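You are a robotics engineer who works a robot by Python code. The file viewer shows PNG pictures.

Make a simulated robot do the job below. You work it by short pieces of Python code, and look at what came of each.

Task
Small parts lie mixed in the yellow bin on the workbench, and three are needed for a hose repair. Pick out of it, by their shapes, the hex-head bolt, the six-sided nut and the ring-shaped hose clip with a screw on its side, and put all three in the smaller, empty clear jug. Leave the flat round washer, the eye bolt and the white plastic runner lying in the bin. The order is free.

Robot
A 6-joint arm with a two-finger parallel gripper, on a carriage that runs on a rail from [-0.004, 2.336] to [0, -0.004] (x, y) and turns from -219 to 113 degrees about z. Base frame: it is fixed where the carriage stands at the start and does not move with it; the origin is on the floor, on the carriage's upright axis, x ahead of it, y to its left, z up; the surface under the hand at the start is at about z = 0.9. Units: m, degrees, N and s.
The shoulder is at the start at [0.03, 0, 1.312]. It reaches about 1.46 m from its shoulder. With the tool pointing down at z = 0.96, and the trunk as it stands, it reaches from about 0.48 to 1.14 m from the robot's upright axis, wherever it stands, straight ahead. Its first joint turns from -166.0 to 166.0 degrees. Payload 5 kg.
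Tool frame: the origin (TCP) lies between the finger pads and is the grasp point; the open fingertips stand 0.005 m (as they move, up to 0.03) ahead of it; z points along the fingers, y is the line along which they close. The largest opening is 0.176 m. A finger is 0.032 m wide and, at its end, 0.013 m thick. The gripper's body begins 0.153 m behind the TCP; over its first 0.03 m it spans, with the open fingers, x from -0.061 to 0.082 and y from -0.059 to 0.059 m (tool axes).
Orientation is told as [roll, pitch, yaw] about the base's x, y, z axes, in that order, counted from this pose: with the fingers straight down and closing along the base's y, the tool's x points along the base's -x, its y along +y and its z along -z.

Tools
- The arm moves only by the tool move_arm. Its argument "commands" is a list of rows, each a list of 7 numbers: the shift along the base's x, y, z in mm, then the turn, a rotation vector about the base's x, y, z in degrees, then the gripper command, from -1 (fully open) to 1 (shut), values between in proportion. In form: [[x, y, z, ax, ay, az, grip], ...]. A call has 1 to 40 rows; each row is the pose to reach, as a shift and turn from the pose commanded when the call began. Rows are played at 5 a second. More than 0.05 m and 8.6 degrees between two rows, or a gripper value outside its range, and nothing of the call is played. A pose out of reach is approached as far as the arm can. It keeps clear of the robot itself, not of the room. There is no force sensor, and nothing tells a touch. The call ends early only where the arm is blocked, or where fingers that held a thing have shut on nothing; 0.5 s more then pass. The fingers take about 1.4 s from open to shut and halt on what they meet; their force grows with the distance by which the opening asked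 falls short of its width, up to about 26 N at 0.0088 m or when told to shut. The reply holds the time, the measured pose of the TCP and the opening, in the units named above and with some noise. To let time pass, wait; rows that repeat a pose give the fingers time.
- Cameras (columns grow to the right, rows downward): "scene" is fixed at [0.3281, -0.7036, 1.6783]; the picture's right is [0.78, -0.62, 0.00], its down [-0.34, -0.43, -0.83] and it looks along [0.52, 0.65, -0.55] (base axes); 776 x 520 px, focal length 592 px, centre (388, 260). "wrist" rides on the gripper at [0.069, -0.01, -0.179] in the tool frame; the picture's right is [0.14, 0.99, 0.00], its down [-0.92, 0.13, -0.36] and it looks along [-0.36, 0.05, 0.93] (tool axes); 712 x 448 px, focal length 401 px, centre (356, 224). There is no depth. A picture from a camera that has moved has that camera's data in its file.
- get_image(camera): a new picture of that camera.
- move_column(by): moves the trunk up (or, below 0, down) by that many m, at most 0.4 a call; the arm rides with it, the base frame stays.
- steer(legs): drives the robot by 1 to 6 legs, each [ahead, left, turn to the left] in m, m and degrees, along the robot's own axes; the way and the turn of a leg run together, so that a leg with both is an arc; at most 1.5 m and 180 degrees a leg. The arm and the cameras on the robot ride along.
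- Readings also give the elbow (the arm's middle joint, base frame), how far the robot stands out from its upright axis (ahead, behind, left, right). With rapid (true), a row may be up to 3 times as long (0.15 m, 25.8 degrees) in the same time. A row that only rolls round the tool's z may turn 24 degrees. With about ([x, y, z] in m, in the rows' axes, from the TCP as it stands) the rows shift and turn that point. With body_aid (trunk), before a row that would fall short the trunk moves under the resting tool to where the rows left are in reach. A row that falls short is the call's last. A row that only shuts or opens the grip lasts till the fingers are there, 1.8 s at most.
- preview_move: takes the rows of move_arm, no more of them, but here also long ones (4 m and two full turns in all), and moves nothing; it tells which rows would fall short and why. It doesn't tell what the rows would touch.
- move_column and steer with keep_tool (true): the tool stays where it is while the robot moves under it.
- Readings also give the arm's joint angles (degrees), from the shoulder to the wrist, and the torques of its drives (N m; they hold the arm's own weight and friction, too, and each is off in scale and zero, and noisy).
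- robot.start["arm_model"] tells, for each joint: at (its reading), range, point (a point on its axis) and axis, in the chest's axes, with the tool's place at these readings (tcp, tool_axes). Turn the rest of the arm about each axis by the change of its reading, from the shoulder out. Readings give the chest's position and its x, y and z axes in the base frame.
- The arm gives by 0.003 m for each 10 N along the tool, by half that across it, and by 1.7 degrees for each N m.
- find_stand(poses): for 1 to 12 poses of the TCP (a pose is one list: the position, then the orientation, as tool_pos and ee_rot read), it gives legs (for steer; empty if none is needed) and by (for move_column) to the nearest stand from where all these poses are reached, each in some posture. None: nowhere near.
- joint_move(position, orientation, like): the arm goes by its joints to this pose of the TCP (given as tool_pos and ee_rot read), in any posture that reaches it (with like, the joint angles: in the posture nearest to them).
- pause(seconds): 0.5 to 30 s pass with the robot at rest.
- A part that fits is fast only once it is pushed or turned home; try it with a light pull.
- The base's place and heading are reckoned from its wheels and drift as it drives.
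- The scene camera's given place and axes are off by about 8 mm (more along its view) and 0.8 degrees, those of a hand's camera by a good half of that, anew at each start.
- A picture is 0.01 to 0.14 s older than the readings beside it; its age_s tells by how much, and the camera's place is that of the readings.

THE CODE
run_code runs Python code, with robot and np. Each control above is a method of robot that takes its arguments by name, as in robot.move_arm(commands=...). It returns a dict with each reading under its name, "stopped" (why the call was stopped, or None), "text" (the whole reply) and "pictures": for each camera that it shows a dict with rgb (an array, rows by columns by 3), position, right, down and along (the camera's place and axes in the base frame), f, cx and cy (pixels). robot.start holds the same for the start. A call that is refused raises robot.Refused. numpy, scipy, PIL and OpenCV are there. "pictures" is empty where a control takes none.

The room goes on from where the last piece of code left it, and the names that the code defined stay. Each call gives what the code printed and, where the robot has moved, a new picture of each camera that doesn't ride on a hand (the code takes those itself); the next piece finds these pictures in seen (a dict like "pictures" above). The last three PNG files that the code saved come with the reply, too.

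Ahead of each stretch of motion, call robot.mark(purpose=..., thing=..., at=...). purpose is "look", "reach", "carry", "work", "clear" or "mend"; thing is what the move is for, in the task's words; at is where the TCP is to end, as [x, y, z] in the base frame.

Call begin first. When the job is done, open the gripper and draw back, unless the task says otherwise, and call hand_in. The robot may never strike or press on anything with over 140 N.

Request:
begin()

```text
The code runs in /workdir/runs/start0.
clock: 0.0
tool_pos: [0.6178, -0.5357, 1.2624]
ee_rot: [0.0, 0.0, 0.0]
grip_width: 0.176
joint angles: [42.3, 32.6, 0.0, 93.5, 0.0, 54.0, -42.3]
joint torques: [8.65, -68.07, 6.29, -15.28, -0.78, 0.1, -0.44]
elbow: [0.3187, -0.2596, 1.8345]
trunk travel left (down, up): [-0.279, 0.071]
robot x, y, heading: [0.0016, -0.0029, -0.1]
stands out: [0.688, 0.247, 2.566, 0.655]
chest position: [0.0006, 0.0001, 1.3124]
chest axes: [[1.0, 0.0, 0.0], [0.0, 1.0, 0.0], [0.0, 0.0, 1.0]]
at 0 s; pictures: scene
```

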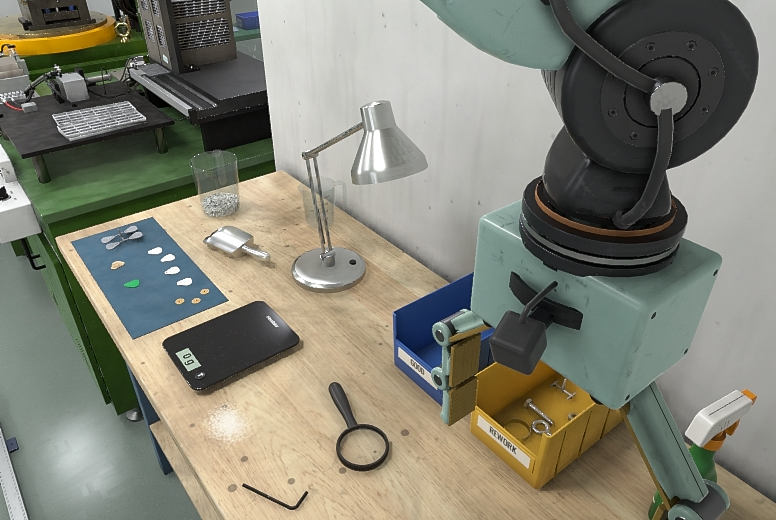

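```python
from PIL import Image
import json
s=robot.start
for k,v in s.items():
    if k!='pictures': print(k, v)
for k,p in s['pictures'].items():
    print(k,{a:b for a,b in p.items() if a!='rgb'})
sc=s['pictures']['scene']
w=robot.get_image(camera='wrist')
print(w['text'])
p=w['pictures']['wrist']
print({a:b for a,b in p.items() if a!='rgb'})
W0=p
Image.fromarray(p['rgb']).resize((1424,896),Image.LANCZOS).save('w0.png')
Image.fromarray(sc['rgb']).resize((1552,1040),Image.LANCZOS).save('s0.png')
Image.fromarray(sc['rgb']).crop((170,80,450,320)).resize((1120,960),Image.LANCZOS).save('s0c.png')
```

```text
stopped None
text clock: 0.0
tool_pos: [0.6178, -0.5357, 1.2624]
ee_rot: [0.0, 0.0, 0.0]
grip_width: 0.176
joint angles: [42.3, 32.6, 0.0, 93.5, 0.0, 54.0, -42.3]
joint torques: [8.65, -68.07, 6.29, -15.28, -0.78, 0.1, -0.44]
elbow: [0.3187, -0.2596, 1.8345]
trunk travel left (down, up): [-0.279, 0.071]
robot x, y, heading: [0.0016, -0.0029, -0.1]
stands out: [0.688, 0.247, 2.566, 0.655]
chest position: [0.0006, 0.0001, 1.3124]
chest axes: [[1.0, 0.0, 0.0], [0.0, 1.0, 0.0], [0.0, 0.0, 1.0]]
clock 0.0
tool_pos [0.6178, -0.5357, 1.2624]
ee_rot [0.0, 0.0, 0.0]
grip_width 0.176
joint angles [42.3, 32.6, 0.0, 93.5, 0.0, 54.0, -42.3]
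joint torques [8.65, -68.07, 6.29, -15.28, -0.78, 0.1, -0.44]
elbow [0.3187, -0.2596, 1.8345]
trunk travel left (down, up) [-0.279, 0.071]
robot x, y, heading [0.0016, -0.0029, -0.1]
stands out [0.688, 0.247, 2.566, 0.655]
chest position [0.0006, 0.0001, 1.3124]
chest axes [[1.0, 0.0, 0.0], [0.0, 1.0, 0.0], [0.0, 0.0, 1.0]]
arm_model {'at': [42.34, 32.56, 0.0, 93.49, -0.01, 53.95, -42.34], 'range': [[-164.0, 164.0], [-84.0, 118.0], [0.0, 0.0], [2.0, 147.0], [-164.0, 164.0], [-115.0, 115.0], [-172.0, 172.0]], 'point': [[0.03, 0.0, -0.178], [0.03, 0.0, 0.0], [0.1075, -0.0706, 0.1643], [0.3165, -0.261, 0.5233], [0.426, -0.3608, 0.4711], [0.6172, -0.535, 0.2829], [0.6172, -0.535, 0.2129]], 'axis': [[0.0, 0.0, -1.0], [0.6735, 0.7392, 0.0], [0.0, 0.0, 0.0], [0.6735, 0.7392, 0.0], [0.5977, -0.5445, -0.5884], [0.6734, 0.7393, -0.0001], [0.0, -0.0001, -1.0]], 'slides': [False, False, False, False, False, False, False], 'tcp': [0.6172, -0.535, -0.0501], 'tool_axes': [[-1.0, -0.0001, 0.0], [-0.0001, 1.0, -0.0001], [0.0, -0.0001, -1.0]]}
scene {'position': array([ 0.3281, -0.7036,  1.6783]), 'right': array([ 0.7847, -0.6199,  0.    ]), 'down': array([-0.3419, -0.4328, -0.8341]), 'along': array([ 0.5171,  0.6545, -0.5516]), 'f': 592.5, 'cx': 388.0, 'cy': 260.0, 'age_s': 0.027}
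wrist {'position': array([ 0.5483, -0.5456,  1.4414]), 'right': array([-1.392e-01,  9.903e-01,  4.000e-04]), 'down': array([0.9228, 0.1296, 0.3629]), 'along': array([ 0.3593,  0.0509, -0.9318]), 'f': 401.2, 'cx': 356.0, 'cy': 224.0, 'age_s': 0.051}
taken
{'position': array([ 0.5483, -0.5456,  1.4414]), 'right': array([-1.392e-01,  9.903e-01,  4.000e-04]), 'down': array([0.9228, 0.1296, 0.3629]), 'along': array([ 0.3593,  0.0509, -0.9318]), 'f': 401.2, 'cx': 356.0, 'cy': 224.0, 'age_s': 0.051}
at 0 s; pictures: w0.png, s0.png, s0c.png
```

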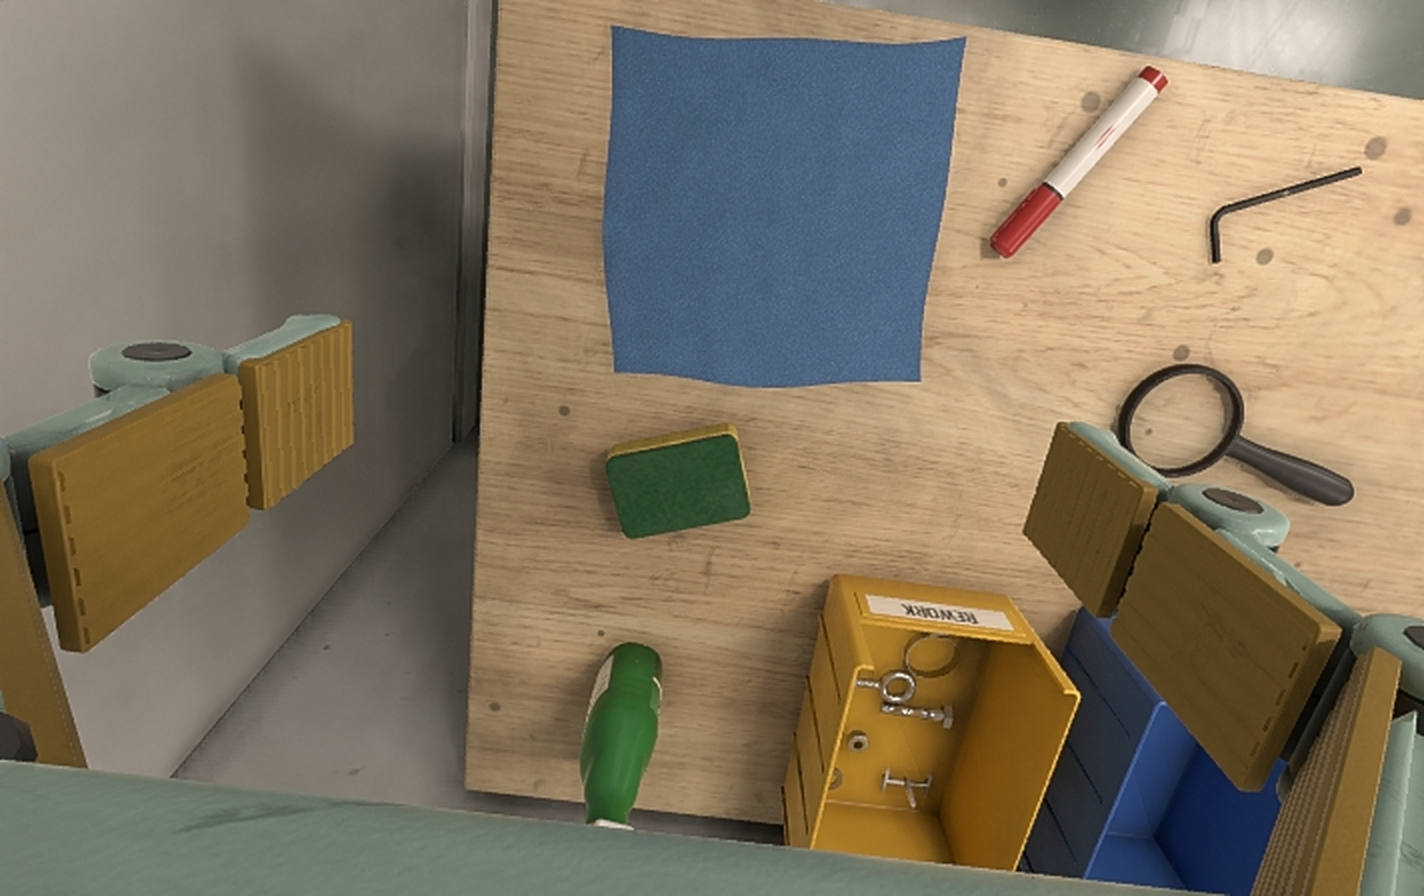

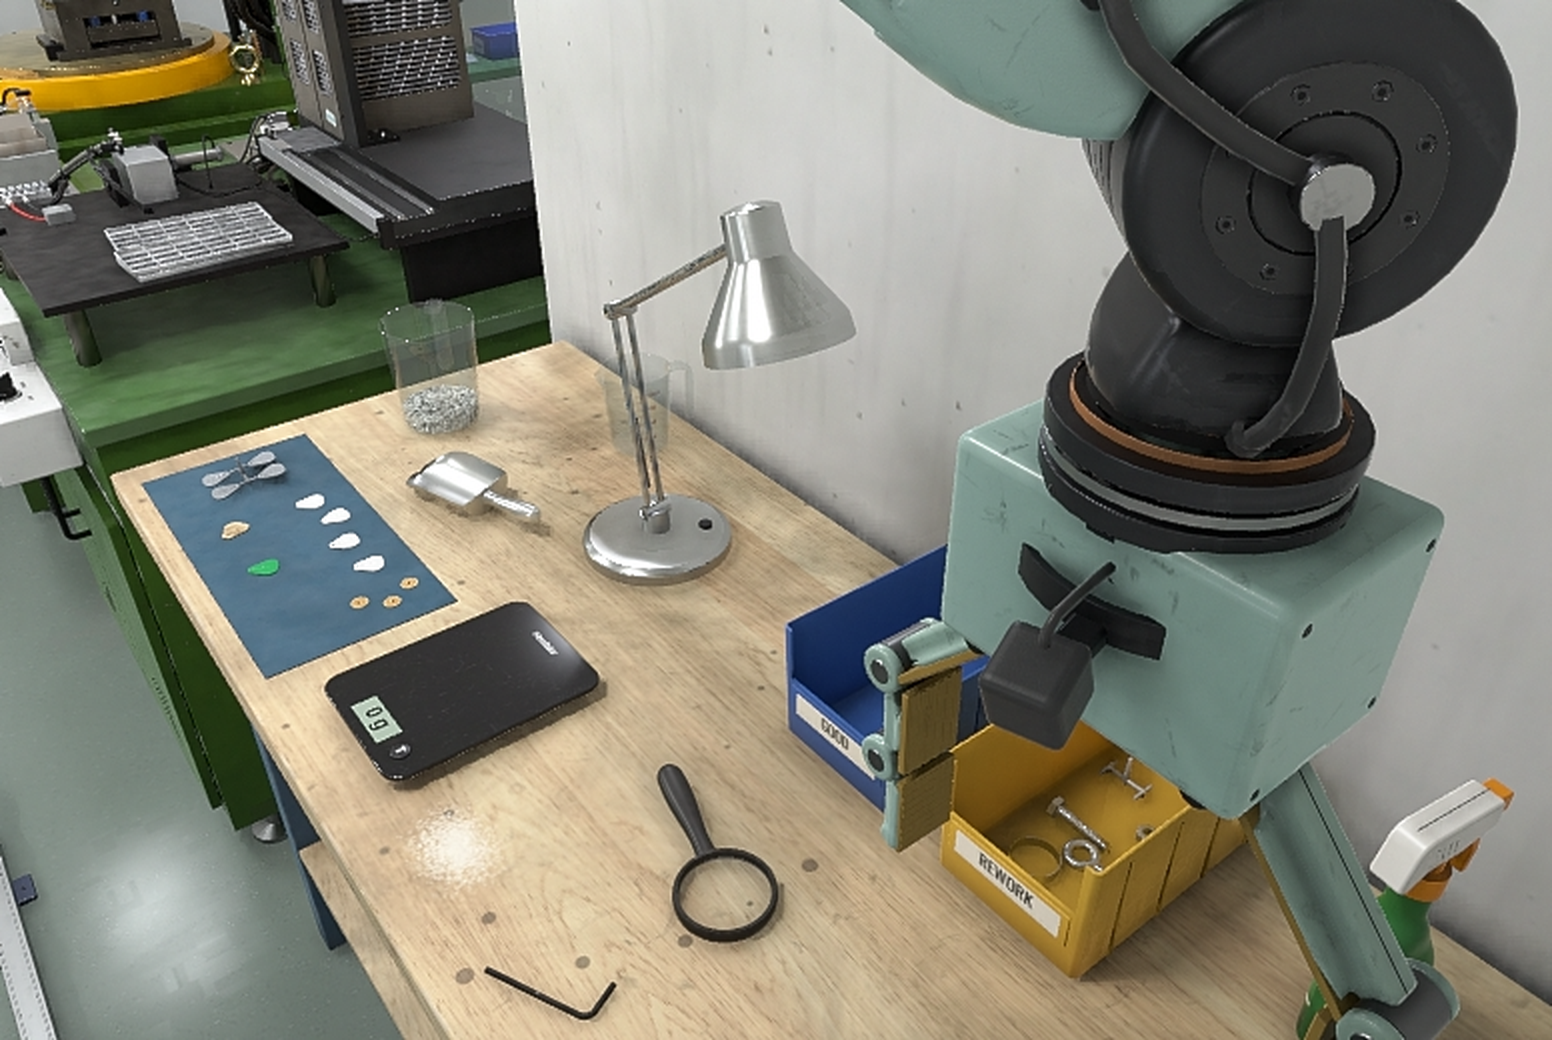

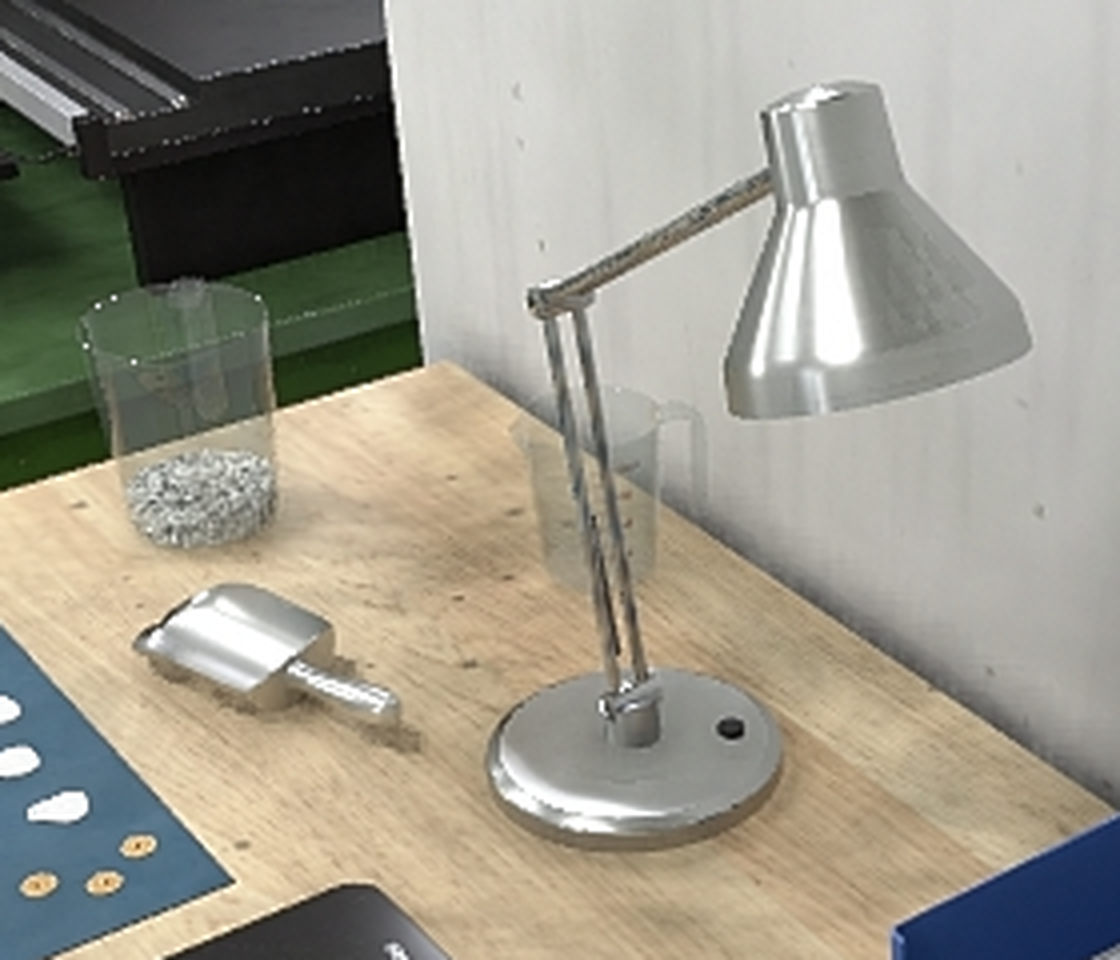

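```python
from PIL import ImageDraw
import cv2
def ray(p,u,v):
    d=np.array(p['along'])+np.array(p['right'])*(u-p['cx'])/p['f']+np.array(p['down'])*(v-p['cy'])/p['f']
    return np.array(p['position']),d/np.linalg.norm(d)
def onz(p,u,v,z):
    o,d=ray(p,u,v); return o+d*(z-o[2])/d[2]
def proj(p,X):
    d=np.array(X)-np.array(p['position']); zz=d@np.array(p['along'])
    return np.stack([p['cx']+p['f']*(d@np.array(p['right']))/zz,p['cy']+p['f']*(d@np.array(p['down']))/zz],-1)
def tri(obs):
    A=np.zeros((3,3));b=np.zeros(3)
    for p,u,v in obs:
        o,d=ray(p,u,v);M=np.eye(3)-np.outer(d,d);A+=M;b+=M@o
    X=np.linalg.solve(A,b)
    return X,[np.round(proj(p,X)-[u,v],1) for p,u,v in obs]
def crop(p,box,sc,name,step=10,pts=None):
    im=Image.fromarray(p['rgb']).crop(box).resize(((box[2]-box[0])*sc,(box[3]-box[1])*sc),Image.BICUBIC)
    d=ImageDraw.Draw(im)
    for x in range((box[0]//step+1)*step,box[2],step):
        X=(x-box[0])*sc; d.line([(X,0),(X,6)],fill='red'); d.text((X+1,6),str(x),fill='red')
    for y in range((box[1]//step+1)*step,box[3],step):
        Y=(y-box[1])*sc; d.line([(0,Y),(6,Y)],fill='red'); d.text((7,Y-4),str(y),fill='red')
    if pts is not None:
        for u,v in pts:
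            X=(u-box[0])*sc;Y=(v-box[1])*sc; d.ellipse([X-2,Y-2,X+2,Y+2],fill='cyan')
    im.save(name)
def avg(cam,n=6):
    ps=[robot.get_image(camera=cam)['pictures'][cam] for i in range(n)]
    p=dict(ps[-1]); p['rgb']=np.mean([q['rgb'].astype(float) for q in ps],0).round().astype(np.uint8)
    return p
S0=avg('scene');W0=avg('wrist')
crop(S0,(460,340,640,500),6,'a.png')
crop(W0,(380,275,560,448),6,'b.png')
crop(S0,(280,160,370,250),11,'c.png')
```

```text
at 0 s; pictures: a.png, b.png, c.png
```

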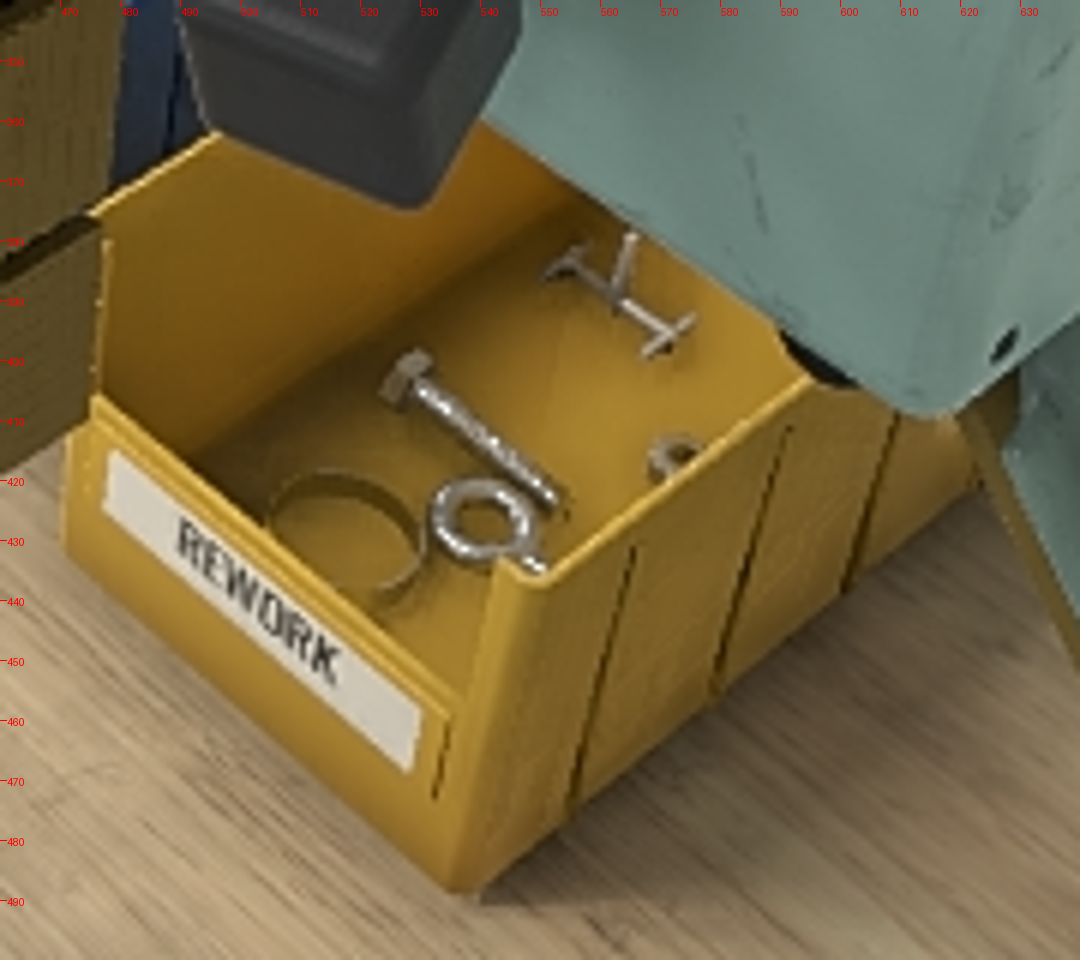

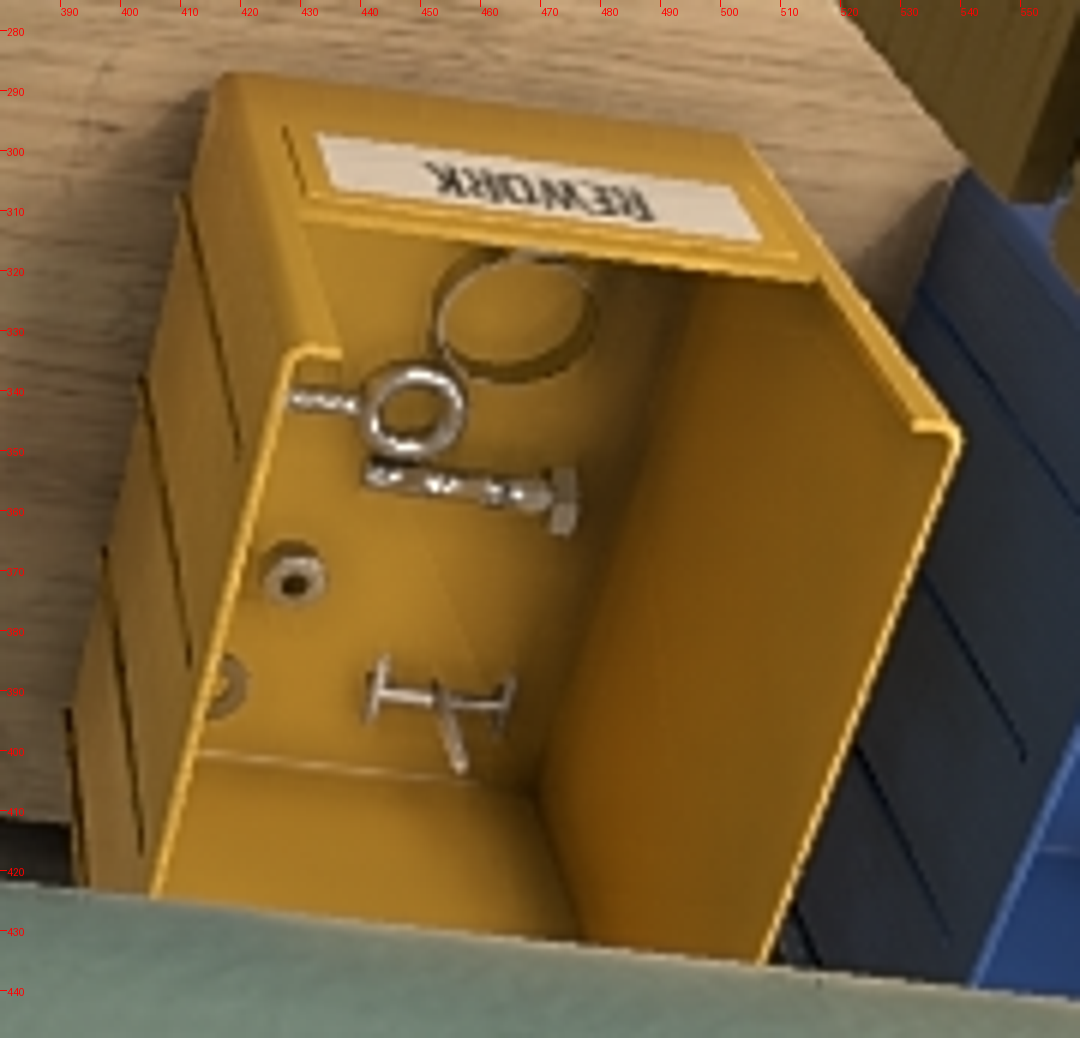

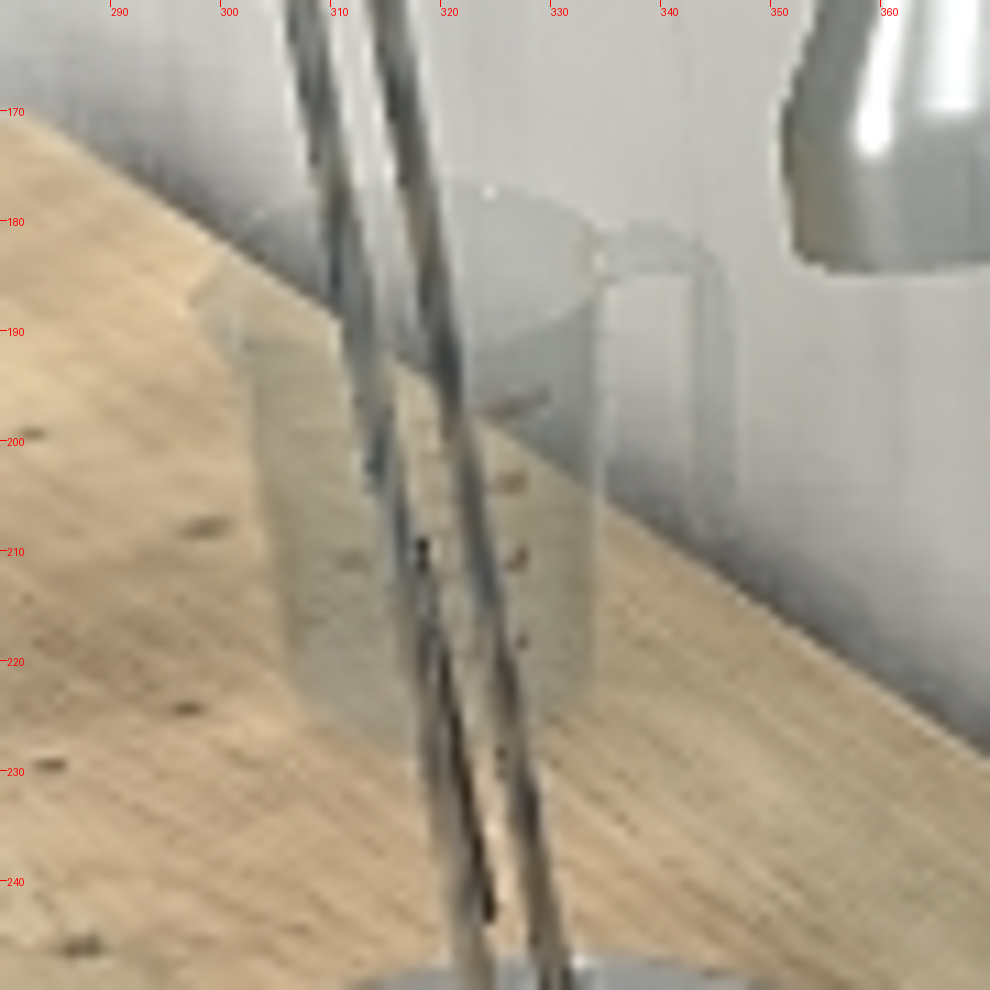

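```python
np.set_printoptions(precision=4,suppress=True)
def sA(x,y): return (S0,460+x/6,340+y/6)
def wB(x,y): return (W0,380+x/6,275+y/6)
pairs={'eye':(sA(482,521),wB(414,411)),
'nut':(sA(678,458),wB(295,582)),
'bolthead':(sA(405,378),wB(564,502)),
'bolttip':(sA(555,502),wB(366,473)),
'runner':(sA(615,295),wB(442,698)),
'topcornerR':(sA(540,583),wB(290,352)),
'botcornerR':(sA(465,897),wB(220,75)),
'botcornerL':(sA(63,548),wB(738,132)),
'label1':(sA(113,449),wB(763,242)),
'label2':(sA(421,712),wB(332,190)),
'label3':(sA(411,775),wB(316,133)),
'label4':(sA(103,508),wB(727,186)),
'magn':((S0,725/2,893/2),(W0,1181/2,419/2)),
'knot':((S0,809/2,865/2),(W0,1181/2,352/2)),
'knot2':((S0,685/2,941/2),(W0,1181/2,352/2)),
'knot3':((S0,582/2,962/2),(W0,1264/2,256/2)),
'knot4':((S0,464/2,975/2),(W0,1375/2,147/2)),
'knot5':((S0,488/2,917/2),(W0,1402/2,216/2)),
}
for k,v in pairs.items(): print(k,*tri(v))
for z in (0.9,):
    print('jug base',onz(S0,320,220,z))
    print('lamp base',onz(S0,329,272,z))
    print('bigjug',onz(S0,220,207,z))
    print('table corners',onz(S0,281,170,z),onz(S0,55,237,z),onz(S0,447,281,z),onz(S0,200,519,z),onz(W0,233,395,z),onz(W0,249,0,z))
```

```text
eye [ 0.932  -0.3419  0.9159] [array([ 0.2, -0.1]), array([ 0.2, -0.2])]
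nut [ 0.9867 -0.3639  0.9223] [array([ 0.1, -0.1]), array([ 0.1, -0.1])]
bolthead [ 0.9489 -0.2991  0.9242] [array([ 0.3, -0.1]), array([ 0.2, -0.2])]
bolttip [ 0.9518 -0.3508  0.9177] [array([ 0.4, -0.2]), array([ 0.2, -0.3])]
runner [ 1.0121 -0.3199  0.9327] [array([-0.2,  0.3]), array([-0. ,  0.4])]
topcornerR [ 0.844  -0.4121  1.0217] [array([-0.,  0.]), array([-0.,  0.])]
botcornerR [ 0.8535 -0.4059  0.8899] [array([ 0.2, -0. ]), array([ 0.2, -0.1])]
botcornerL [ 0.8425 -0.2735  0.9058] [array([0.9, 0.5]), array([ 1.1, -0.1])]
label1 [ 0.8487 -0.2808  0.9477] [array([0.6, 0.3]), array([ 0.8, -0. ])]
label2 [ 0.8467 -0.3881  0.9498] [array([ 0.8, -0.1]), array([ 0.6, -0.5])]
label3 [ 0.8466 -0.3882  0.9255] [array([ 0.2, -0. ]), array([ 0.2, -0.1])]
label4 [ 0.844  -0.2845  0.9308] [array([1. , 0.5]), array([ 1.2, -0.2])]
magn [ 0.6911 -0.1789  0.8908] [array([0.7, 1.1]), array([1.6, 0.4])]
knot [ 0.5883 -0.4     1.2084] [array([-0.5, -0.9]), array([-1.9, -0.4])]
knot2 [ 0.6458 -0.1861  0.8744] [array([0.7, 1.1]), array([1.6, 0.3])]
knot3 [ 0.5723 -0.1494  0.8701] [array([0.7, 1.3]), array([1.9, 0.3])]
knot4 [ 0.4938 -0.103   0.87  ] [array([0.7, 1.7]), array([2.5, 0.4])]
knot5 [ 0.5335 -0.0646  0.8694] [array([0.6, 1.6]), array([2.4, 0.6])]
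jug base [1.0354 0.4826 0.9   ]
lamp base [0.9196 0.265  0.9   ]
bigjug [0.8587 0.7143 0.9   ]
table corners [1.1108 0.8207 0.9   ] [0.462  0.8249 0.9   ] [1.109  0.0697 0.9   ] [ 0.4289 -0.1412  0.9   ] [ 1.1023 -0.6831  0.9   ] [ 0.4916 -0.6819  0.9   ]
at 0 s; pictures: none, as the robot has not moved
```

```python
crop(S0,(410,280,560,440),7,'a.png')
crop(S0,(460,150,776,520),3,'b.png',step=20)
def onplane(p,u,v,ax,val):
    o,d=ray(p,u,v); return o+d*(val-o[ax])/d[ax]
T0=np.array(s['tool_pos'])
for nm,(u,v) in {'tipA':(1062,423),'tipB':(1023,532),'p1A':(1150,485),'p1B':(1100,615),'p2A':(1170,505),'p2B':(1113,630),'p3A':(1325,630),'p3B':(1245,790)}.items():
    print(nm,onplane(W0,u/2,v/2,1,T0[1]+0.088)-T0)
for nm,(u,v) in {'tipA':(352,322),'tipB':(354,443),'p1A':(255,362),'p1B':(265,508),'p2A':(238,376),'p2B':(248,520),'p3A':(50,457),'p3B':(85,650)}.items():
    print(nm,onplane(W0,u/2,v/2,1,T0[1]-0.088)-T0)
```

```text
tipA [-0.0143  0.088  -0.0138]
tipB [ 0.0183  0.088  -0.0162]
p1A [-0.0161  0.088   0.0291]
p1B [0.0156 0.088  0.0285]
p2A [-0.0154  0.088   0.0372]
p2B [0.0154 0.088  0.0344]
p3A [-0.0154  0.088   0.0797]
p3B [0.0151 0.088  0.0794]
tipA [-0.0172 -0.088  -0.0077]
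tipB [ 0.0134 -0.088  -0.0073]
p1A [-0.0192 -0.088   0.0351]
p1B [ 0.0109 -0.088   0.0351]
p2A [-0.0182 -0.088   0.041 ]
p2B [ 0.0105 -0.088   0.0413]
p3A [-0.02   -0.088   0.0842]
p3B [ 0.0097 -0.088   0.0839]
at 0 s; pictures: a.png, b.png
```

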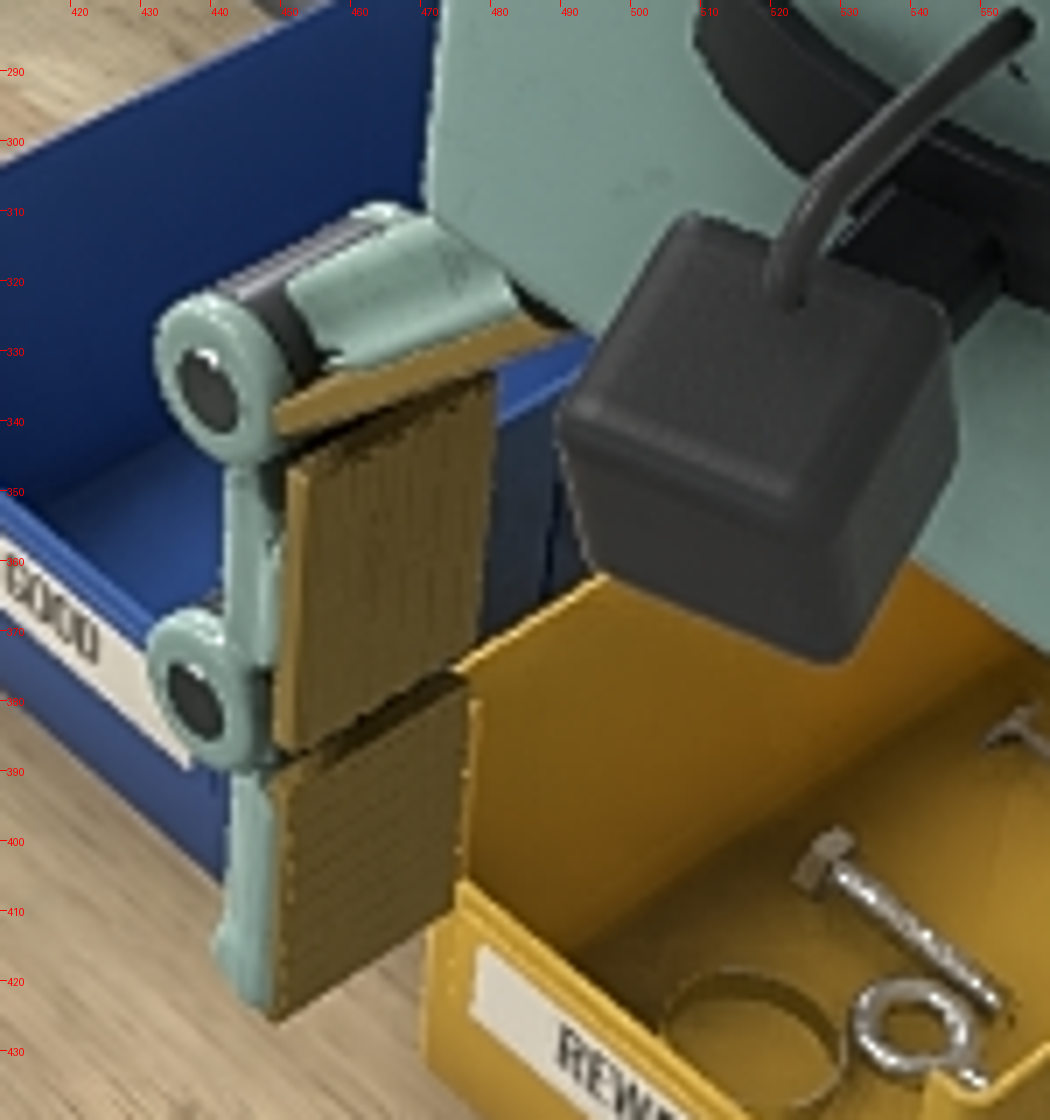

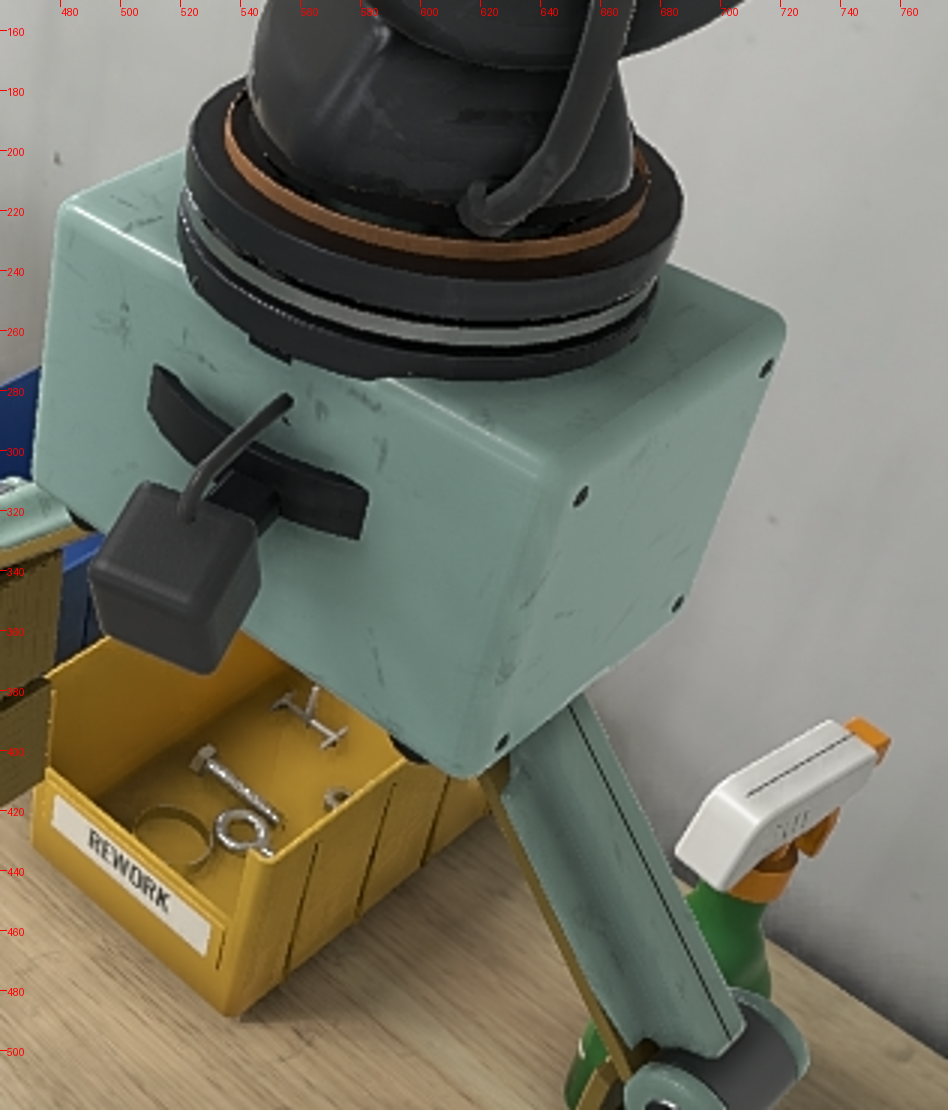

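```python
from scipy.spatial.transform import Rotation as Rot, Slerp
from scipy.interpolate import PchipInterpolator, CubicSpline
RB=np.diag([-1.,1,-1])
class C: pass
C.p=np.array(s['tool_pos']);C.R=Rot.identity();C.w=0.176;C.last=s
def G(w): return float(np.clip(1-2*w/0.176,-1,1))
def E(r=0,p=0,y=0): return Rot.from_euler('xyz',[r,p,y],degrees=True)
def rows_of(poses):
    return [[*map(float,(np.array(p)-C.p)*1000),*map(float,(R*C.R.inv()).as_rotvec(degrees=True)),G(w)] for p,R,w in poses]
def prof(n):
    # smooth start and stop, steady in between
    t=(np.arange(n)+0.5)/n
    v=np.minimum(1,np.minimum(t,1-t)/0.25); v=np.sin(v*np.pi/2)
    return np.cumsum(v)/v.sum()
def line(p,R=None,w=None,step=0.035,astep=6.5,nmin=2):
    p=np.array(p,float);R=C.R if R is None else R;w=C.w if w is None else w
    rv=(R*C.R.inv()).as_rotvec(degrees=True)
    n=max(nmin,int(np.ceil(1.23*max(np.linalg.norm(p-C.p)/step,np.linalg.norm(rv)/astep))))
    return [(C.p+(p-C.p)*u,Rot.from_rotvec(rv*u,degrees=True)*C.R,C.w+(w-C.w)*u) for u in prof(n)]
def brief(r):
    print('t',r['clock'],'pos',r['tool_pos'],'rot',r['ee_rot'],'w',r['grip_width'],'stopped',r['stopped']);print('  q',r['joint angles'],'tq',r['joint torques'])
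def play(poses):
    r=robot.move_arm(commands=rows_of(poses))
    C.p,C.R,C.w=np.array(poses[-1][0]),poses[-1][1],poses[-1][2];C.last=r
    brief(r)
    if r['stopped'] or np.linalg.norm(C.p-r['tool_pos'])>0.003: print('!!',r['text'])
    return r
ps=line([0.90,-0.325,1.09],E(),0.062,step=0.045)
print(robot.preview_move(commands=rows_of(ps))['text'])
robot.mark(purpose='reach',thing='hose clip',at=[0.90,-0.325,1.09])
r=play(ps)
print(r['text'],list(r['pictures']))
W1=avg('wrist');S1=avg('scene')
crop(W1,(0,0,712,448),2,'a.png',step=50)
```

```text
every row is in reach
t 2.7 pos [0.9005, -0.3232, 1.089] rot [-0.2, 0.4, 0.1] w 0.0618 stopped None
  q [20.4, 51.4, 0.0, 77.4, -0.3, 51.6, -20.2] tq [7.0, -84.27, 5.91, -15.84, -0.72, 0.25, -0.59]
clock: 2.7
tool_pos: [0.9005, -0.3232, 1.089]
ee_rot: [-0.2, 0.4, 0.1]
grip_width: 0.0618
joint angles: [20.4, 51.4, 0.0, 77.4, -0.3, 51.6, -20.2]
joint torques: [7.0, -84.27, 5.91, -15.84, -0.72, 0.25, -0.59]
elbow: [0.5318, -0.1882, 1.6825]
joints allow a turn about the tool's z of: [190.0, -150.0]
trunk travel left (down, up): [-0.279, 0.071]
robot x, y, heading: [0.0016, -0.0029, -0.1]
stands out: [0.97, 0.247, 2.566, 0.385]
chest position: [0.0005, -0.0, 1.3124]
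chest axes: [[1.0, -0.0001, 0.0001], [0.0001, 1.0, 0.0001], [-0.0001, -0.0001, 1.0]] []
at 3 s; pictures: scene, a.png
```

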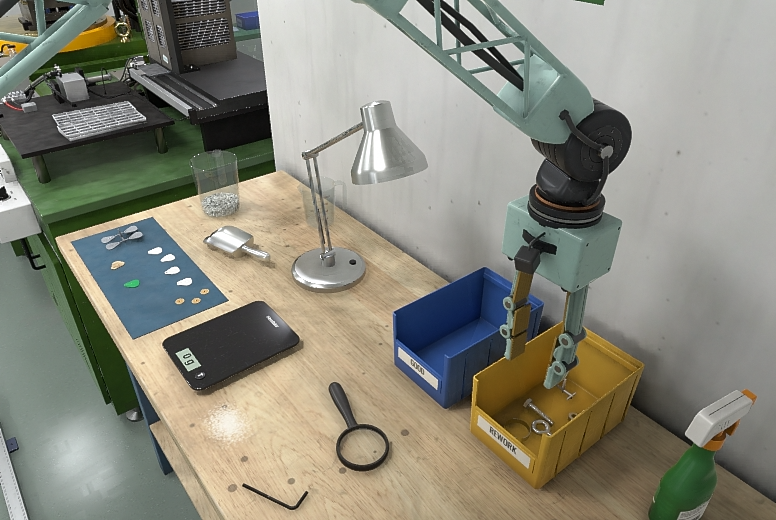

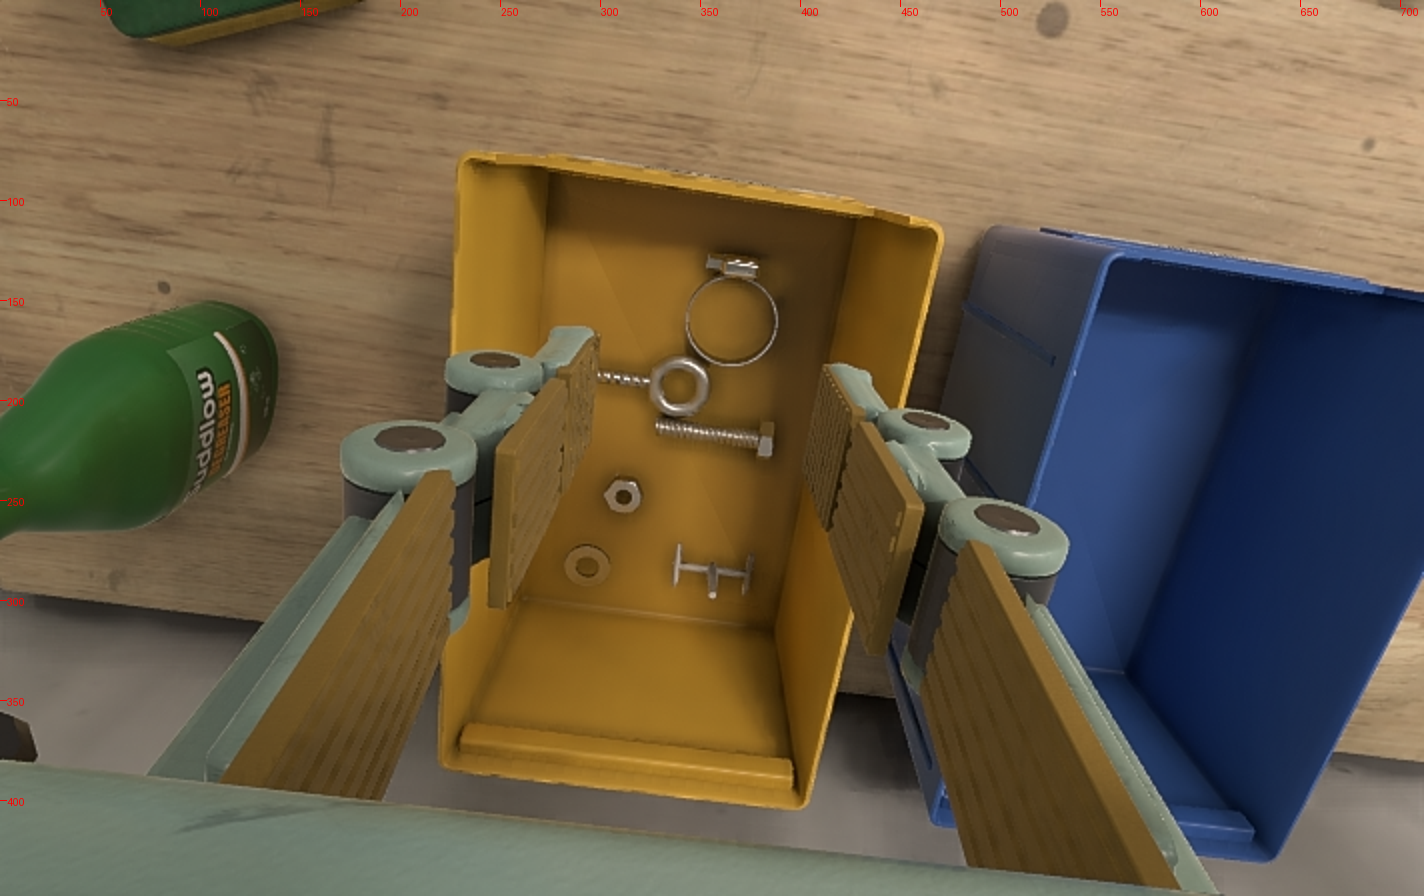

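```python
crop(W1,(270,110,410,310),6,'a.png')
crop(S1,(460,260,660,500),5,'b.png')
crop(W1,(200,60,500,420),3,'c.png',step=20)
print({a:b for a,b in W1.items() if a!='rgb'})
r=robot.get_image(camera='wrist');print(r.keys())
```

```text
{'position': array([ 0.8317, -0.3337,  1.2695]), 'right': array([-0.1382,  0.9904, -0.0011]), 'down': array([0.9258, 0.1296, 0.355 ]), 'along': array([ 0.3518,  0.048 , -0.9349]), 'f': 401.2, 'cx': 356.0, 'cy': 224.0, 'age_s': 0.039}
dict_keys(['stopped', 'text', 'taken', 'pictures'])
at 3 s; pictures: a.png, b.png, c.png
```

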